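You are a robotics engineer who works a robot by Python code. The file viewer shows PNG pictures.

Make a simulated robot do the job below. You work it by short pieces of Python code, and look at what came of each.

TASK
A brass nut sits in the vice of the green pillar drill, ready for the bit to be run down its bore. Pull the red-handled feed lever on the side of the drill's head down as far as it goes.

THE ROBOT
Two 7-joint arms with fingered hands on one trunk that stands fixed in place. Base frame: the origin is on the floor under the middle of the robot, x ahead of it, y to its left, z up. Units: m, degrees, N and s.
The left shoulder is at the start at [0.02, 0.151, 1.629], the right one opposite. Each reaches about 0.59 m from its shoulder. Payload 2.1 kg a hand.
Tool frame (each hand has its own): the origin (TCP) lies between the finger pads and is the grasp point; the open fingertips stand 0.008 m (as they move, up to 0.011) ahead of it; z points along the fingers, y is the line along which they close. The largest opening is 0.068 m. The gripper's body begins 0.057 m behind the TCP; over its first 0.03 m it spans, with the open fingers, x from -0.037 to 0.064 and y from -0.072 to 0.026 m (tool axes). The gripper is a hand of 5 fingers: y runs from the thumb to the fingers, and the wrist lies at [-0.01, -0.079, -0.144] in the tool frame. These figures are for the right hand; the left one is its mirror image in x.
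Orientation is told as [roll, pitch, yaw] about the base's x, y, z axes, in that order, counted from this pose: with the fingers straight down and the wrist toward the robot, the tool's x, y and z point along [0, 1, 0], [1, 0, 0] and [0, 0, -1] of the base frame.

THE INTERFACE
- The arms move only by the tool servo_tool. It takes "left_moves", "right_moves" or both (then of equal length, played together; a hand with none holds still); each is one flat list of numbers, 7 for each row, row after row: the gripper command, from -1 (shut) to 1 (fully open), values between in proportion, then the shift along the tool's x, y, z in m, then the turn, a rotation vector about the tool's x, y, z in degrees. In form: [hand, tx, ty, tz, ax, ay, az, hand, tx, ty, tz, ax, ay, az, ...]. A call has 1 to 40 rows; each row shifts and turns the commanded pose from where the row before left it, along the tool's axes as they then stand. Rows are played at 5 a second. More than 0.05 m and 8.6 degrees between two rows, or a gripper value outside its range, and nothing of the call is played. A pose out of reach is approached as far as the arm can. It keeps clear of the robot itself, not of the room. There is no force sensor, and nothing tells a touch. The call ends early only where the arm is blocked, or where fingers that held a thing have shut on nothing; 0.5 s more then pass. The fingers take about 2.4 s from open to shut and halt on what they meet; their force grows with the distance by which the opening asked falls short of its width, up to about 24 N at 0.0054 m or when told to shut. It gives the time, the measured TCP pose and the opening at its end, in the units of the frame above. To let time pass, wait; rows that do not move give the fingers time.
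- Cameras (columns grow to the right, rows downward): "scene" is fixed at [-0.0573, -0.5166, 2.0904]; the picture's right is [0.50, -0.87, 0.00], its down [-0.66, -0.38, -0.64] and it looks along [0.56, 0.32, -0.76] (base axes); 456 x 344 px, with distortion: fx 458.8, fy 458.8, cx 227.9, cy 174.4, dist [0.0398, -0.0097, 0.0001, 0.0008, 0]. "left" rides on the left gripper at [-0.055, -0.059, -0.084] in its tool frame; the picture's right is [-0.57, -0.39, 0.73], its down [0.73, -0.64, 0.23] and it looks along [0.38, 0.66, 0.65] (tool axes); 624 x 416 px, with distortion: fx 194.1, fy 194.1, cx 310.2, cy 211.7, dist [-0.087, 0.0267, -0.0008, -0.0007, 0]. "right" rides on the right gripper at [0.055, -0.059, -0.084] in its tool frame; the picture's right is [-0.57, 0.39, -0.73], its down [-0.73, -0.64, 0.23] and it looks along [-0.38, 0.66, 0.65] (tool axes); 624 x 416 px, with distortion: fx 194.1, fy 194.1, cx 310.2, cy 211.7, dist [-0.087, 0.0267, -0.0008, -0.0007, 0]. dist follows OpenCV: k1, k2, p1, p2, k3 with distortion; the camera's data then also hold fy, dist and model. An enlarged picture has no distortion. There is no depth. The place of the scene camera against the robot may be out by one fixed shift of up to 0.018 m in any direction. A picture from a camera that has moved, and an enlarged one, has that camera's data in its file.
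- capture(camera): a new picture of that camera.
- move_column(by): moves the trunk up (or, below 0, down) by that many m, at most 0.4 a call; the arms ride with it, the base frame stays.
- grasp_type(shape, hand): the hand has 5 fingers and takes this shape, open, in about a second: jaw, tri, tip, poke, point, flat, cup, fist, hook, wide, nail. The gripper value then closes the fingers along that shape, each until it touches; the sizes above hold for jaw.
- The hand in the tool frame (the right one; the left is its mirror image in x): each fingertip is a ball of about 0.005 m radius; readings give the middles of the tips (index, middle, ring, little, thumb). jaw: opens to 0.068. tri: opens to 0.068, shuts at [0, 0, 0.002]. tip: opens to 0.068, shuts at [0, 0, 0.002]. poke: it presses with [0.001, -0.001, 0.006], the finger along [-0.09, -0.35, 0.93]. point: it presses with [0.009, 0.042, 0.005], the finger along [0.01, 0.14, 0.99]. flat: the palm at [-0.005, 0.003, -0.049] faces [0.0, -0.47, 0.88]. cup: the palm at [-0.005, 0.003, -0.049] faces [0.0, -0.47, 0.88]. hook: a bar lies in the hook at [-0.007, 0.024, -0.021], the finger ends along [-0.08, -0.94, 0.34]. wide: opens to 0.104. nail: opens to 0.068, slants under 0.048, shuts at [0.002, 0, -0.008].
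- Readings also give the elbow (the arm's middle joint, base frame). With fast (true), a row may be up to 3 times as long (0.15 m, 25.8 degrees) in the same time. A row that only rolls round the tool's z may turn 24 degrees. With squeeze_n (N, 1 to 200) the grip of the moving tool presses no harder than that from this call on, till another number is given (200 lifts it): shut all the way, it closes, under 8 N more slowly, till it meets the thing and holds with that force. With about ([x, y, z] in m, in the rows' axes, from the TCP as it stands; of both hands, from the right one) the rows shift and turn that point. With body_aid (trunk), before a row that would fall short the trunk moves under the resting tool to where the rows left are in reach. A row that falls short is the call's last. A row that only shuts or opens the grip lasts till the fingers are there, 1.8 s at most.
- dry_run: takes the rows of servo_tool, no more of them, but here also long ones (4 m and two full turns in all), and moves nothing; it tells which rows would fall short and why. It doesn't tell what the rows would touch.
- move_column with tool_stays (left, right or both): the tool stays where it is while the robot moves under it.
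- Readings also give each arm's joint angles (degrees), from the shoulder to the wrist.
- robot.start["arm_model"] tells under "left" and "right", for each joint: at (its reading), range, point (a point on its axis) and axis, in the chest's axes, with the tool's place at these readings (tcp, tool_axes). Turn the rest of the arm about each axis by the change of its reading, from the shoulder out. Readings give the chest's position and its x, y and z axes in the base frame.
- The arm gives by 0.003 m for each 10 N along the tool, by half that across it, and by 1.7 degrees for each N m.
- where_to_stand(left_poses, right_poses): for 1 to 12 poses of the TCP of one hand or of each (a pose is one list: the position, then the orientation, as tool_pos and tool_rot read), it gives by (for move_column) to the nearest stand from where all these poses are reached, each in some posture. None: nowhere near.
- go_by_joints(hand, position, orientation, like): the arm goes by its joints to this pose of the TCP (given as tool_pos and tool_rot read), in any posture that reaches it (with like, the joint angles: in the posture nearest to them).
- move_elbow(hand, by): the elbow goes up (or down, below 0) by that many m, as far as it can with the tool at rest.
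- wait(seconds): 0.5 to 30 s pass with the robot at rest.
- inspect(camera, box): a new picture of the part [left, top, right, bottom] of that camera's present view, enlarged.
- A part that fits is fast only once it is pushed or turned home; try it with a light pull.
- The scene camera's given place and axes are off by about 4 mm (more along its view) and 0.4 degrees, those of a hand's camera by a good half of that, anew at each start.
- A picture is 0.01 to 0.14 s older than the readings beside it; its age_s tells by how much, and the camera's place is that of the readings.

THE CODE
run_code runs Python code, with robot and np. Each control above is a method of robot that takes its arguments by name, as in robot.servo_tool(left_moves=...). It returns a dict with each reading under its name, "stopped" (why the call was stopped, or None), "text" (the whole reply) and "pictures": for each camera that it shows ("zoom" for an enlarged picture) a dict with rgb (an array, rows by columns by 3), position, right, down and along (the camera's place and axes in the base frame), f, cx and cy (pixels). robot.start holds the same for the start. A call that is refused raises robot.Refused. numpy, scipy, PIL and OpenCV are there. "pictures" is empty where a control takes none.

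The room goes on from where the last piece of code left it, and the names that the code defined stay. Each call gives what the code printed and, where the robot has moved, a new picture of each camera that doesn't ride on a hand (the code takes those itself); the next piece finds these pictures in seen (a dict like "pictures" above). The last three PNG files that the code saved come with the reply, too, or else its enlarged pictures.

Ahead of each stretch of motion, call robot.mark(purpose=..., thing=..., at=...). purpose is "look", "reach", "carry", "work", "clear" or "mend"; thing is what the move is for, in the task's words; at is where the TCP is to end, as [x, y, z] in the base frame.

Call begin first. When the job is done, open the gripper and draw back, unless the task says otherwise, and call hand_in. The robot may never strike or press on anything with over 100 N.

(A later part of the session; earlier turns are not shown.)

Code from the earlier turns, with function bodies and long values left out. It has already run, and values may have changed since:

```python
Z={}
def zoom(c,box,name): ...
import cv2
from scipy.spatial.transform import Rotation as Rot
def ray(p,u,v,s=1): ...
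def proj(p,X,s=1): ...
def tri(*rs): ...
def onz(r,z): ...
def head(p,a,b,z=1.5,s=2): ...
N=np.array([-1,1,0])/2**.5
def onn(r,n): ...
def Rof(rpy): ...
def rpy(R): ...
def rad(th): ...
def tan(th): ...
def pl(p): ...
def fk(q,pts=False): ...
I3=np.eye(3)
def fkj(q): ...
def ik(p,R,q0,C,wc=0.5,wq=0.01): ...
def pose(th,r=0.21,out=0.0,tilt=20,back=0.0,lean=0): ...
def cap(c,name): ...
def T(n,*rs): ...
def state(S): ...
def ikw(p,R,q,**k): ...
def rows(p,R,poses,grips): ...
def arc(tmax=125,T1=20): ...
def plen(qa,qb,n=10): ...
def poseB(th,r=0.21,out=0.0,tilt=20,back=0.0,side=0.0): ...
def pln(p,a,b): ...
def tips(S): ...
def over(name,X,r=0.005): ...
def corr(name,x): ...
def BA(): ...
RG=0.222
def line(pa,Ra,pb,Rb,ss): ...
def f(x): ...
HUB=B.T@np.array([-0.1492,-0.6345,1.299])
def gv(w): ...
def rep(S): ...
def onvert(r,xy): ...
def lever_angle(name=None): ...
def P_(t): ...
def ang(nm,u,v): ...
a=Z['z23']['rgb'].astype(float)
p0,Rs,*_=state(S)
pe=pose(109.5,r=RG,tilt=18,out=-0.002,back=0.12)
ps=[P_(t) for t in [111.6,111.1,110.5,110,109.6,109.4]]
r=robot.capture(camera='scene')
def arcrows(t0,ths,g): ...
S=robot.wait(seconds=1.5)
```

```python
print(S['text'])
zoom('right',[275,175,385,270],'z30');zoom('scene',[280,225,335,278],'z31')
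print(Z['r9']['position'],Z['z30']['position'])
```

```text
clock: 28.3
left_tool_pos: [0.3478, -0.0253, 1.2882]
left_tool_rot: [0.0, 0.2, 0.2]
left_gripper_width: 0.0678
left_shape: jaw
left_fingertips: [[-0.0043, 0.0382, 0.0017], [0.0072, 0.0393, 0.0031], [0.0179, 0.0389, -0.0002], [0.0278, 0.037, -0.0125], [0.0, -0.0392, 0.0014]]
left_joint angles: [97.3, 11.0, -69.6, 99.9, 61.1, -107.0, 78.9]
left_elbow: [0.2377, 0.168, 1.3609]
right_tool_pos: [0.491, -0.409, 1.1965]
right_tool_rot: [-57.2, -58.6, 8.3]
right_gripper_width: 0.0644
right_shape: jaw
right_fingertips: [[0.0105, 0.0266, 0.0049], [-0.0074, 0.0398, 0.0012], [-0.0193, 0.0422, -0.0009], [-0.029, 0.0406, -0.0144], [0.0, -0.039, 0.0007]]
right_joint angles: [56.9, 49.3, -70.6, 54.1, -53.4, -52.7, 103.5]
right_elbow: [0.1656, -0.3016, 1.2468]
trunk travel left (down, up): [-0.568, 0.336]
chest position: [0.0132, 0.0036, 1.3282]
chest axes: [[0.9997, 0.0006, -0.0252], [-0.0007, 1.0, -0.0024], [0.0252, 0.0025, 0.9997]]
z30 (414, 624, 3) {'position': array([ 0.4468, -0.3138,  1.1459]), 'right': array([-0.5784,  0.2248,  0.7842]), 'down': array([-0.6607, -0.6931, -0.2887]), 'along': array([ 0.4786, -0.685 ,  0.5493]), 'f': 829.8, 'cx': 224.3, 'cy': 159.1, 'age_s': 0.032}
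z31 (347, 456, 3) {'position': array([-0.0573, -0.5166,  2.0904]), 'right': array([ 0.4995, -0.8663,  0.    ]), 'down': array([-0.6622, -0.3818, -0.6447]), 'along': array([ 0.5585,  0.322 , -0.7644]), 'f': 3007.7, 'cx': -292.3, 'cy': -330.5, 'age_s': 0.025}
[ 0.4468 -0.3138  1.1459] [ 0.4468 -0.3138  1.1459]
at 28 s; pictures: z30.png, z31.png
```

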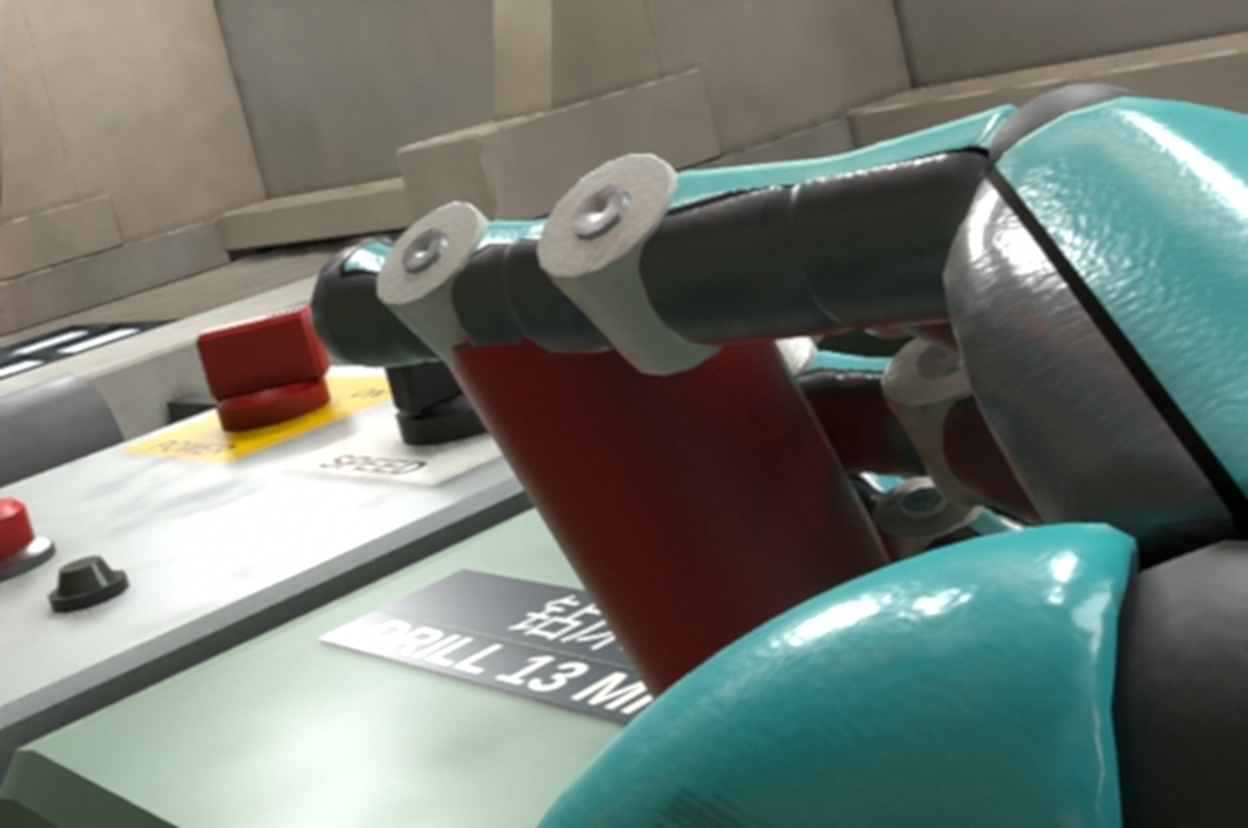

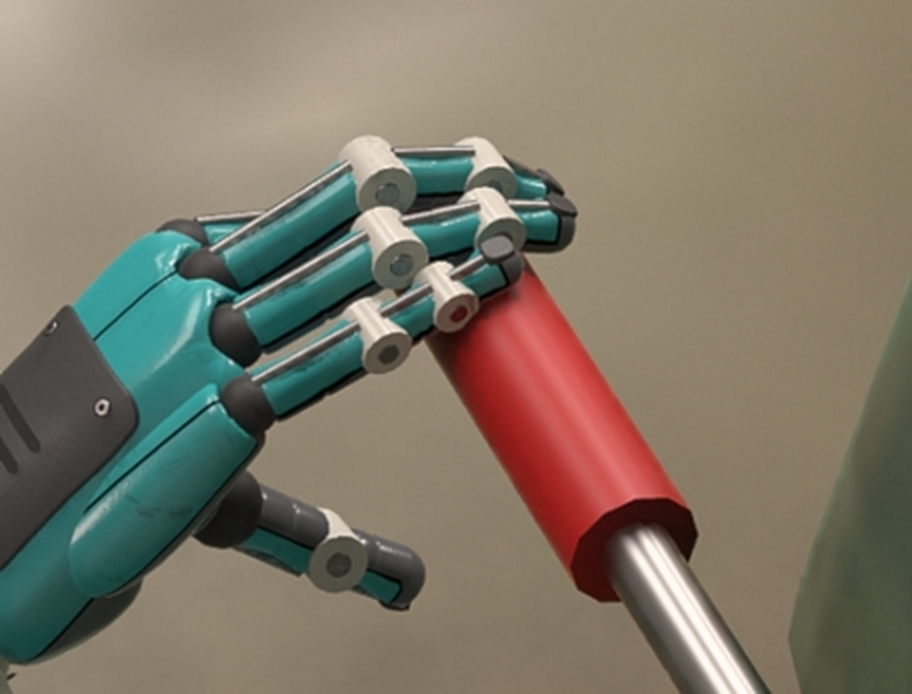

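```python
def Q_(t,r=0.228,o=-0.002): return pose(t,r=r,tilt=18,out=o)
robot.mark(purpose='clear',thing='red-handled feed lever',at=[float(x) for x in Q_(100)[0]])
S=robot.servo_tool(right_moves=rows(*Q_(117),[Q_(t) for t in [115,112,108.5,105,102,100]],1));rep(S)
print(lever_angle(),S['chest position'])
p=cap('right','r10');zoom('scene',[250,190,400,344],'z32')
```

```text
t 30.1 stopped None th 99.36 r 0.2281 out 0.0000 xang 100.26 w 0.0478 [ 61.8  49.5 -62.6  62.1 -45.  -55.   99.6]
   [[0.0037, 0.019, 0.005], [-0.0083, 0.0421, 0.0003], [-0.0185, 0.0435, -0.0021], [-0.0294, 0.0411, -0.0146], [0.0, -0.039, 0.0007]]
   right joints allow a turn about the tool's z of: [50.0, -80.0]
90.92934336828849 [0.0132, 0.0039, 1.3284]
z32 (347, 456, 3) {'position': array([-0.0573, -0.5166,  2.0904]), 'right': array([ 0.4995, -0.8663,  0.    ]), 'down': array([-0.6622, -0.3818, -0.6447]), 'along': array([ 0.5585,  0.322 , -0.7644]), 'f': 1038.8, 'cx': 9.5, 'cy': -35.3, 'age_s': 0.025}
at 32 s; pictures: scene, r10.png, z32.png
```

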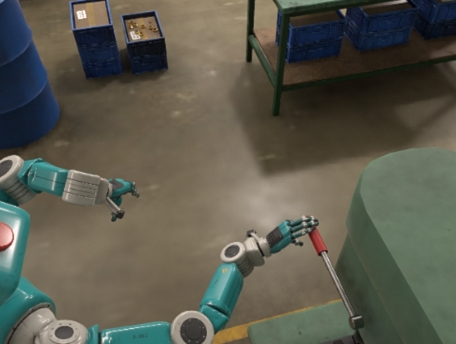

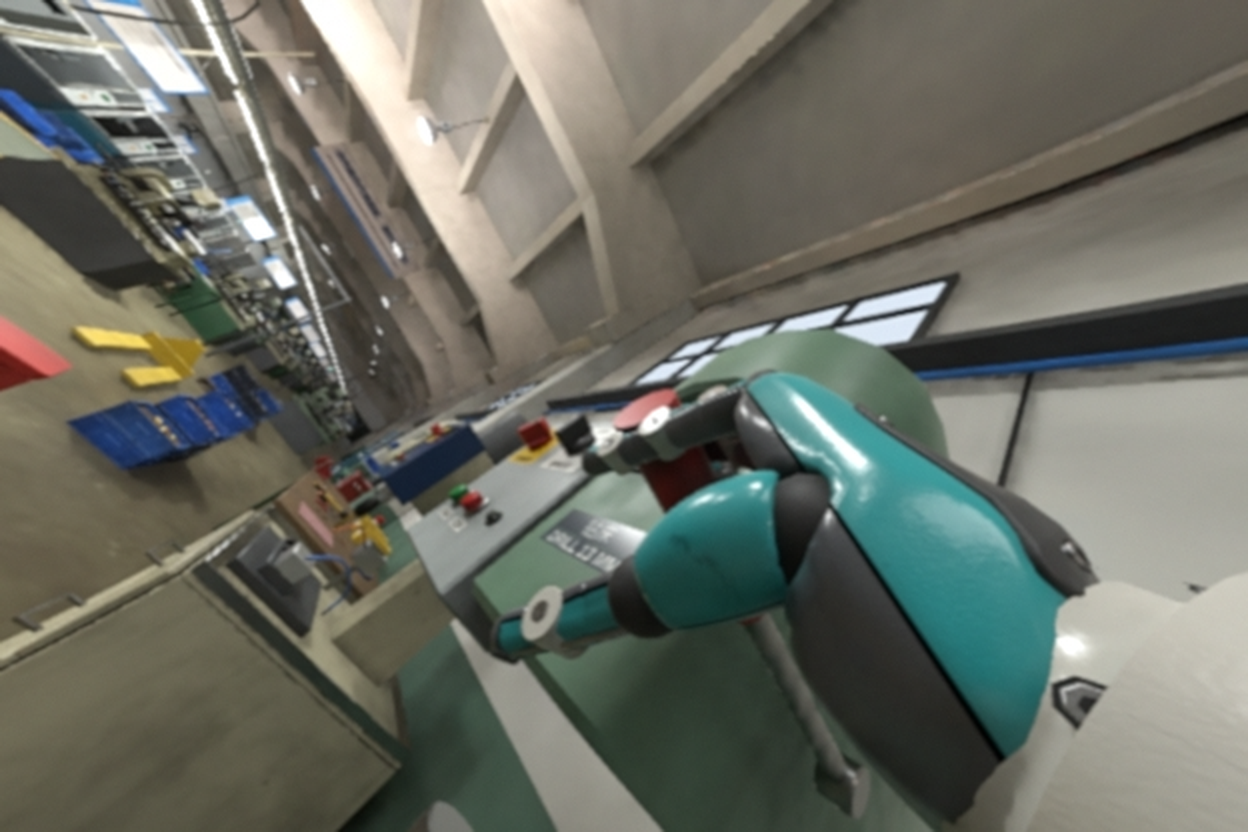

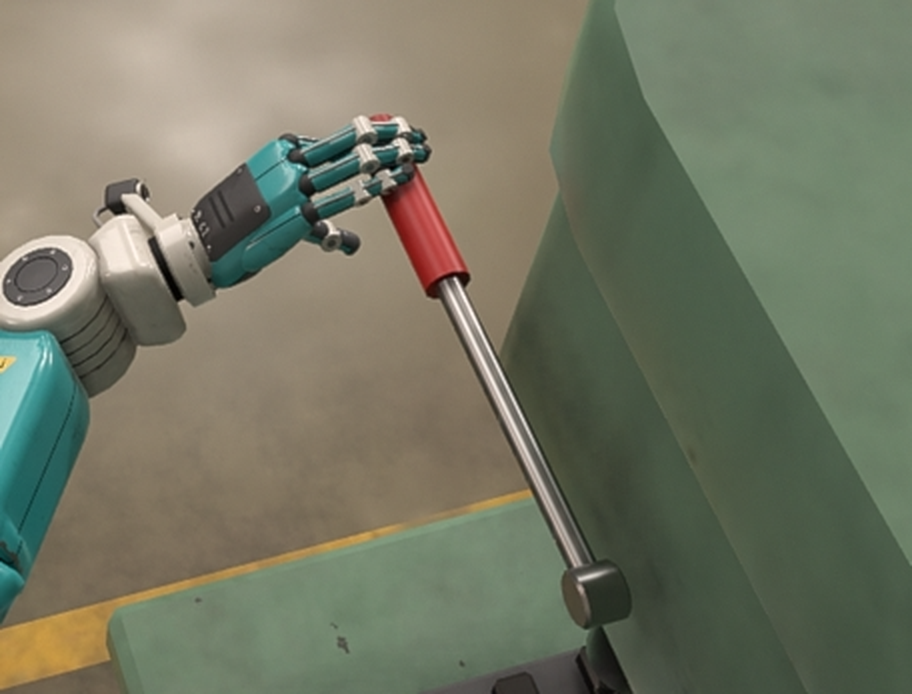

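```python
S0=S;p0,Rs,*_=state(S)
def swing(p,R,dth,out):
    # dth>0 = lever further down
    Rr=Rot.from_rotvec(N*np.radians(dth)).as_matrix();return HUB+Rr@(p-HUB)+out*N,Rr@R
assert np.allclose(swing(HUB+rad(30),I3,10,0)[0],HUB+rad(40))
ds=np.array([-2.5,-7,-12,-17,-22,-27,-32,-37,-41,-44,-45])
ps=[swing(p0,Rs,d,0.007*d/ds[-1]) for d in ds]
mv=rows(p0,Rs,ps,1)
print(robot.dry_run(right_moves=rows(p0,Rs,ps+[swing(p0,Rs,-58,0.02),swing(p0,Rs,-58,0.12)],1))['text'])
robot.mark(purpose='clear',thing='red-handled feed lever',at=[float(x) for x in ps[-1][0]])
S=robot.servo_tool(right_moves=mv);rep(S)
print(lever_angle())
p=cap('right','r11');zoom('scene',[285,170,375,255],'z33');zoom('right',[275,175,385,270],'z34')
```

```text
every row is in reach
right fingertips at the last pose, as now bent (base frame): [[0.36, -0.384, 1.476], [0.346, -0.408, 1.486], [0.339, -0.413, 1.479], [0.323, -0.41, 1.471], [0.371, -0.347, 1.444]]
t 37.2 stopped None th 53.13 r 0.2232 out 0.0044 xang 55.48 w 0.05 [ 78.2  55.2 -46.5  74.3 -20.8 -62.6 101.3]
   [[0.0012, 0.0096, 0.0028], [-0.0051, 0.0414, 0.0021], [-0.016, 0.0405, -0.0007], [-0.0281, 0.0359, -0.0122], [0.0, -0.039, 0.0007]]
   right joints allow a turn about the tool's z of: [70.0, -70.0]
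47.01897142774743
z33 (347, 456, 3) {'position': array([-0.0573, -0.5166,  2.0904]), 'right': array([ 0.4995, -0.8663,  0.    ]), 'down': array([-0.6622, -0.3818, -0.6447]), 'along': array([ 0.5585,  0.322 , -0.7644]), 'f': 1875.9, 'cx': -187.8, 'cy': 18.0, 'age_s': 0.019}
z34 (414, 624, 3) {'position': array([ 0.4392, -0.3132,  1.4397]), 'right': array([-0.9701, -0.172 ,  0.1711]), 'down': array([-0.143 , -0.1648, -0.9759]), 'along': array([ 0.1961, -0.9712,  0.1353]), 'f': 829.8, 'cx': 224.3, 'cy': 159.1, 'age_s': 0.033}
at 40 s; pictures: scene, r11.png, z33.png, z34.png
```

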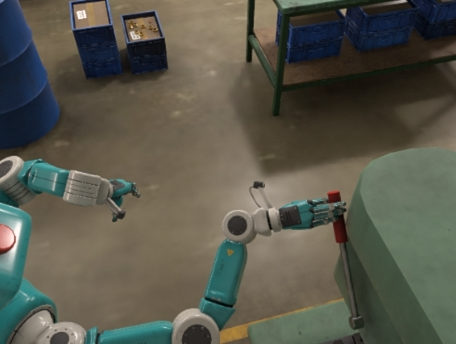

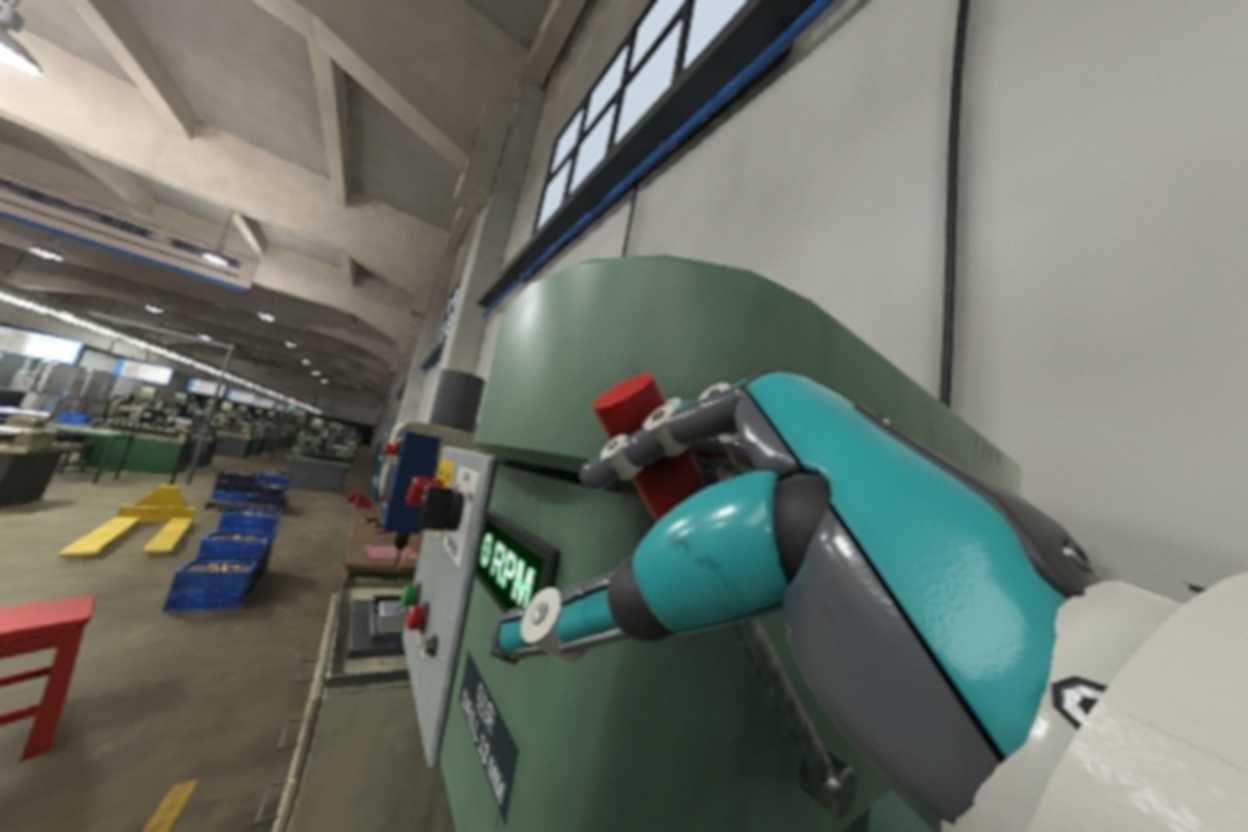

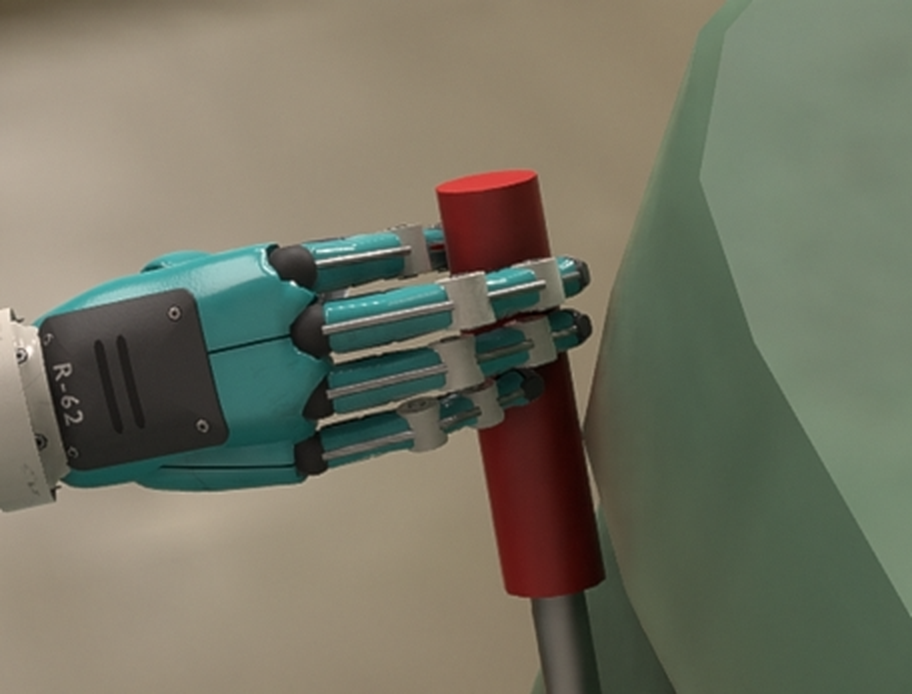

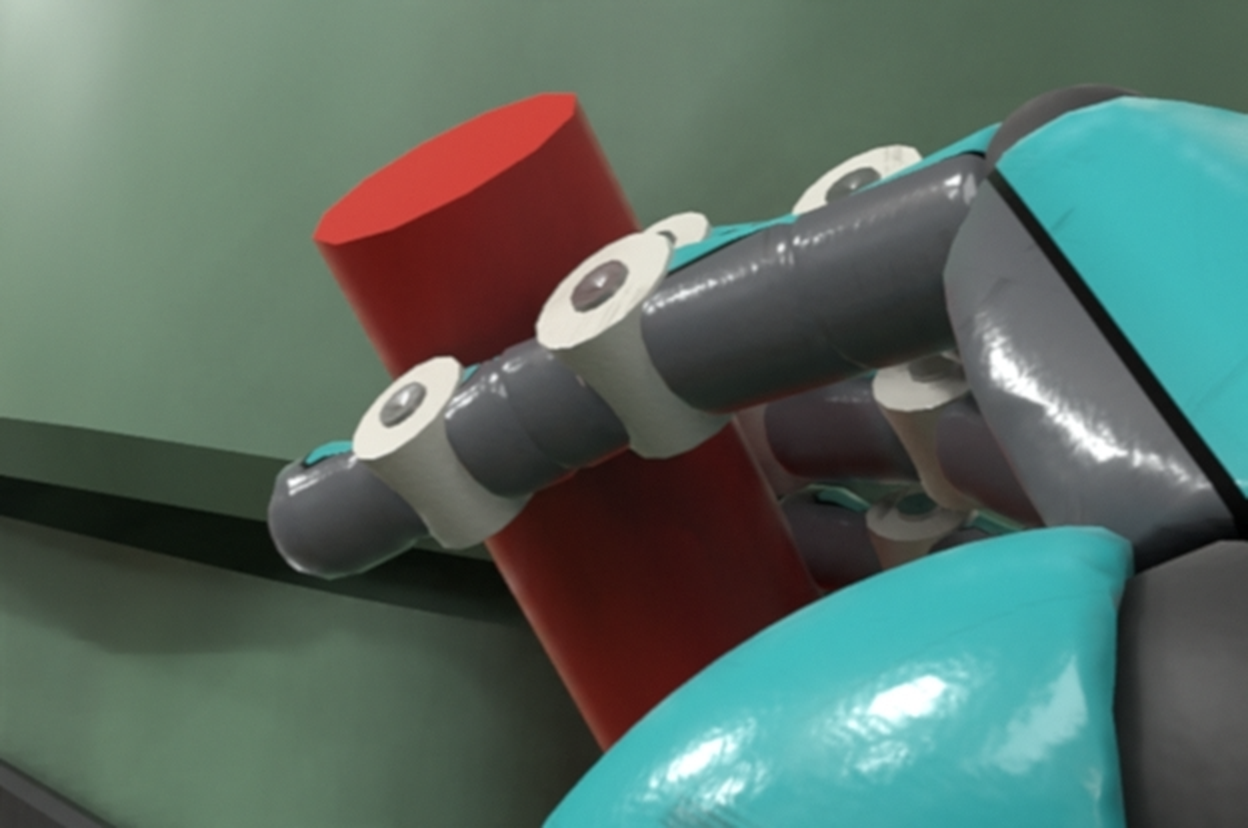

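```python
p0,Rs,*_=state(S)
ps=[swing(p0,Rs,d,o) for d,o in [(-2,.003),(-5,.007),(-7.5,.011),(-9.5,.015),(-11,.020),(-12,.027),(-12,.038),(-12,.056),(-12,.078),(-12,.1),(-12,.115),(-12,.12)]]
mv=rows(p0,Rs,ps,1)
print(robot.dry_run(right_moves=mv)['text'])
robot.mark(purpose='clear',thing='red-handled feed lever',at=[float(x) for x in ps[-1][0]])
S=robot.servo_tool(right_moves=mv);rep(S)
print(lever_angle())
p=cap('right','r12');zoom('scene',[270,184,456,344],'z35');zoom('scene',[335,304,395,344],'z36')
```

```text
every row is in reach
right fingertips at the last pose, as now bent (base frame): [[0.358, -0.373, 1.471], [0.345, -0.399, 1.482], [0.337, -0.403, 1.474], [0.324, -0.398, 1.468], [0.369, -0.338, 1.438]]
t 45.1 stopped None th 40.55 r 0.2169 out 0.1235 xang 41.81 w 0.0649 [ 71.3  66.5 -35.1 117.1 -11.2 -97.8 100.2]
   [[0.0041, 0.036, 0.0031], [-0.007, 0.0389, 0.0023], [-0.0179, 0.0395, -0.0003], [-0.028, 0.0368, -0.012], [0.0, -0.039, 0.0007]]
   right joints allow a turn about the tool's z of: [200.0, -360.0]
32.866610411433
z35 (347, 456, 3) {'position': array([-0.0573, -0.5166,  2.0904]), 'right': array([ 0.4995, -0.8663,  0.    ]), 'down': array([-0.6622, -0.3818, -0.6447]), 'along': array([ 0.5585,  0.322 , -0.7644]), 'f': 1000.0, 'cx': -41.8, 'cy': -20.8, 'age_s': 0.023}
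z36 (347, 456, 3) {'position': array([-0.0573, -0.5166,  2.0904]), 'right': array([ 0.4995, -0.8663,  0.    ]), 'down': array([-0.6622, -0.3818, -0.6447]), 'along': array([ 0.5585,  0.322 , -0.7644]), 'f': 3521.1, 'cx': -815.2, 'cy': -965.5, 'age_s': 0.023}
at 45 s; pictures: scene, r12.png, z35.png, z36.png
```

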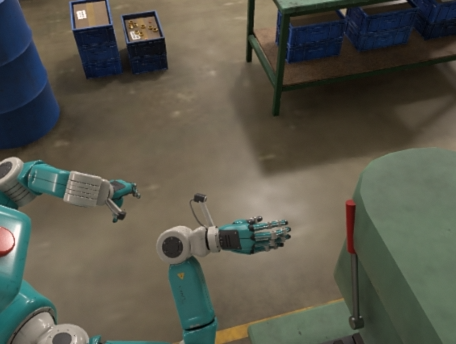

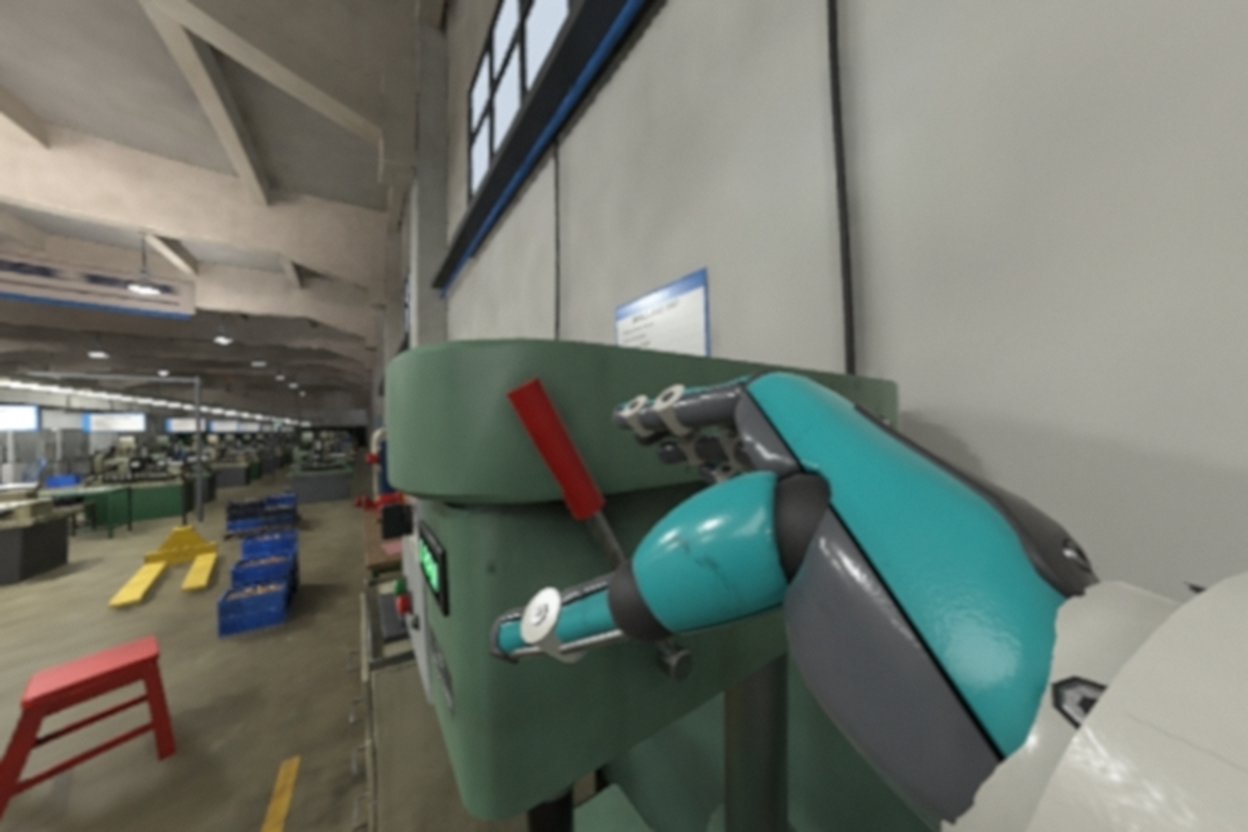

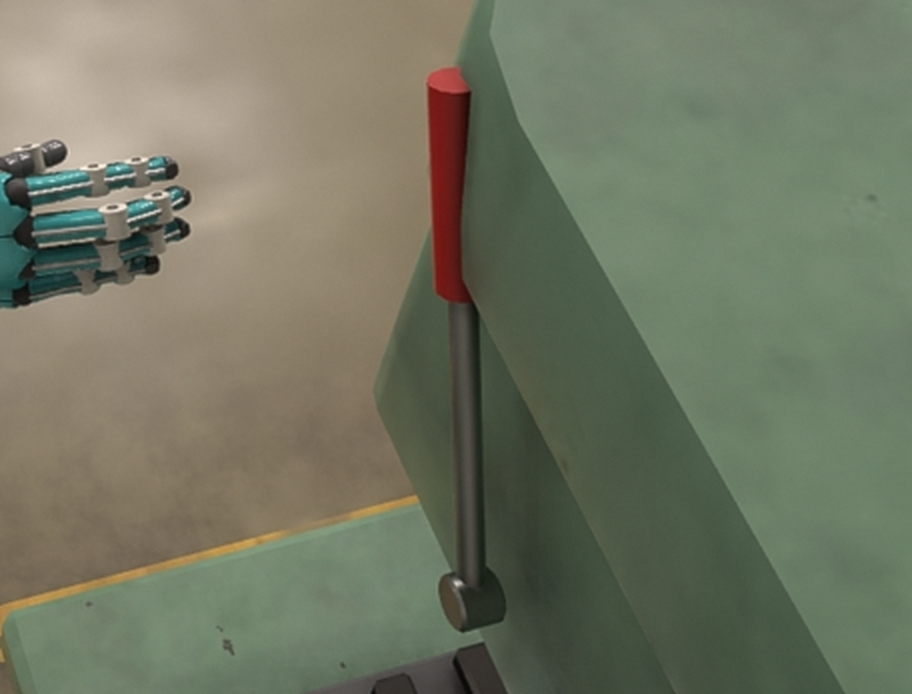

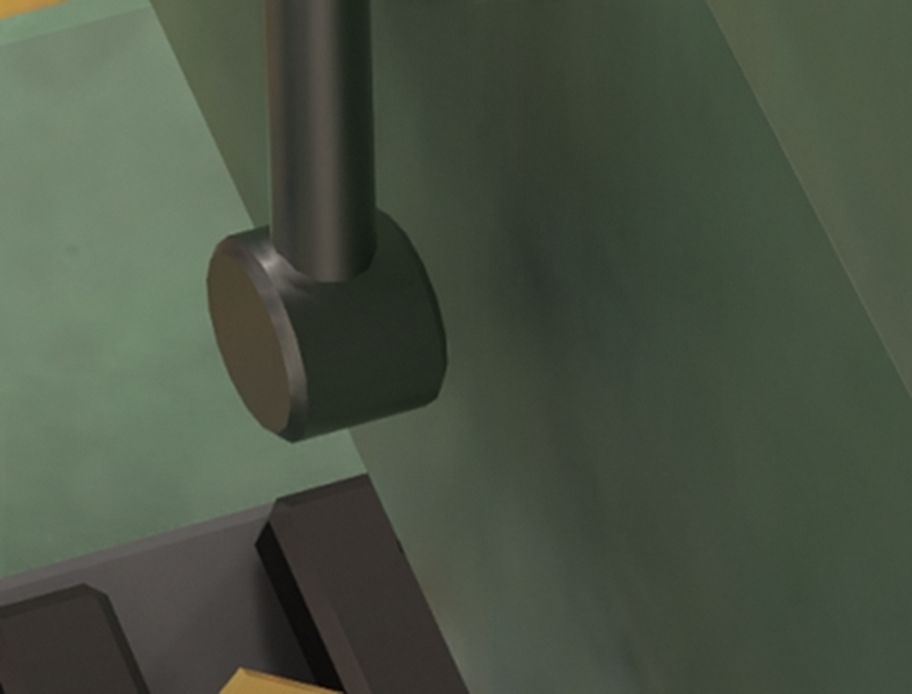

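Request:
hand_in()

```text
Handed in.
```

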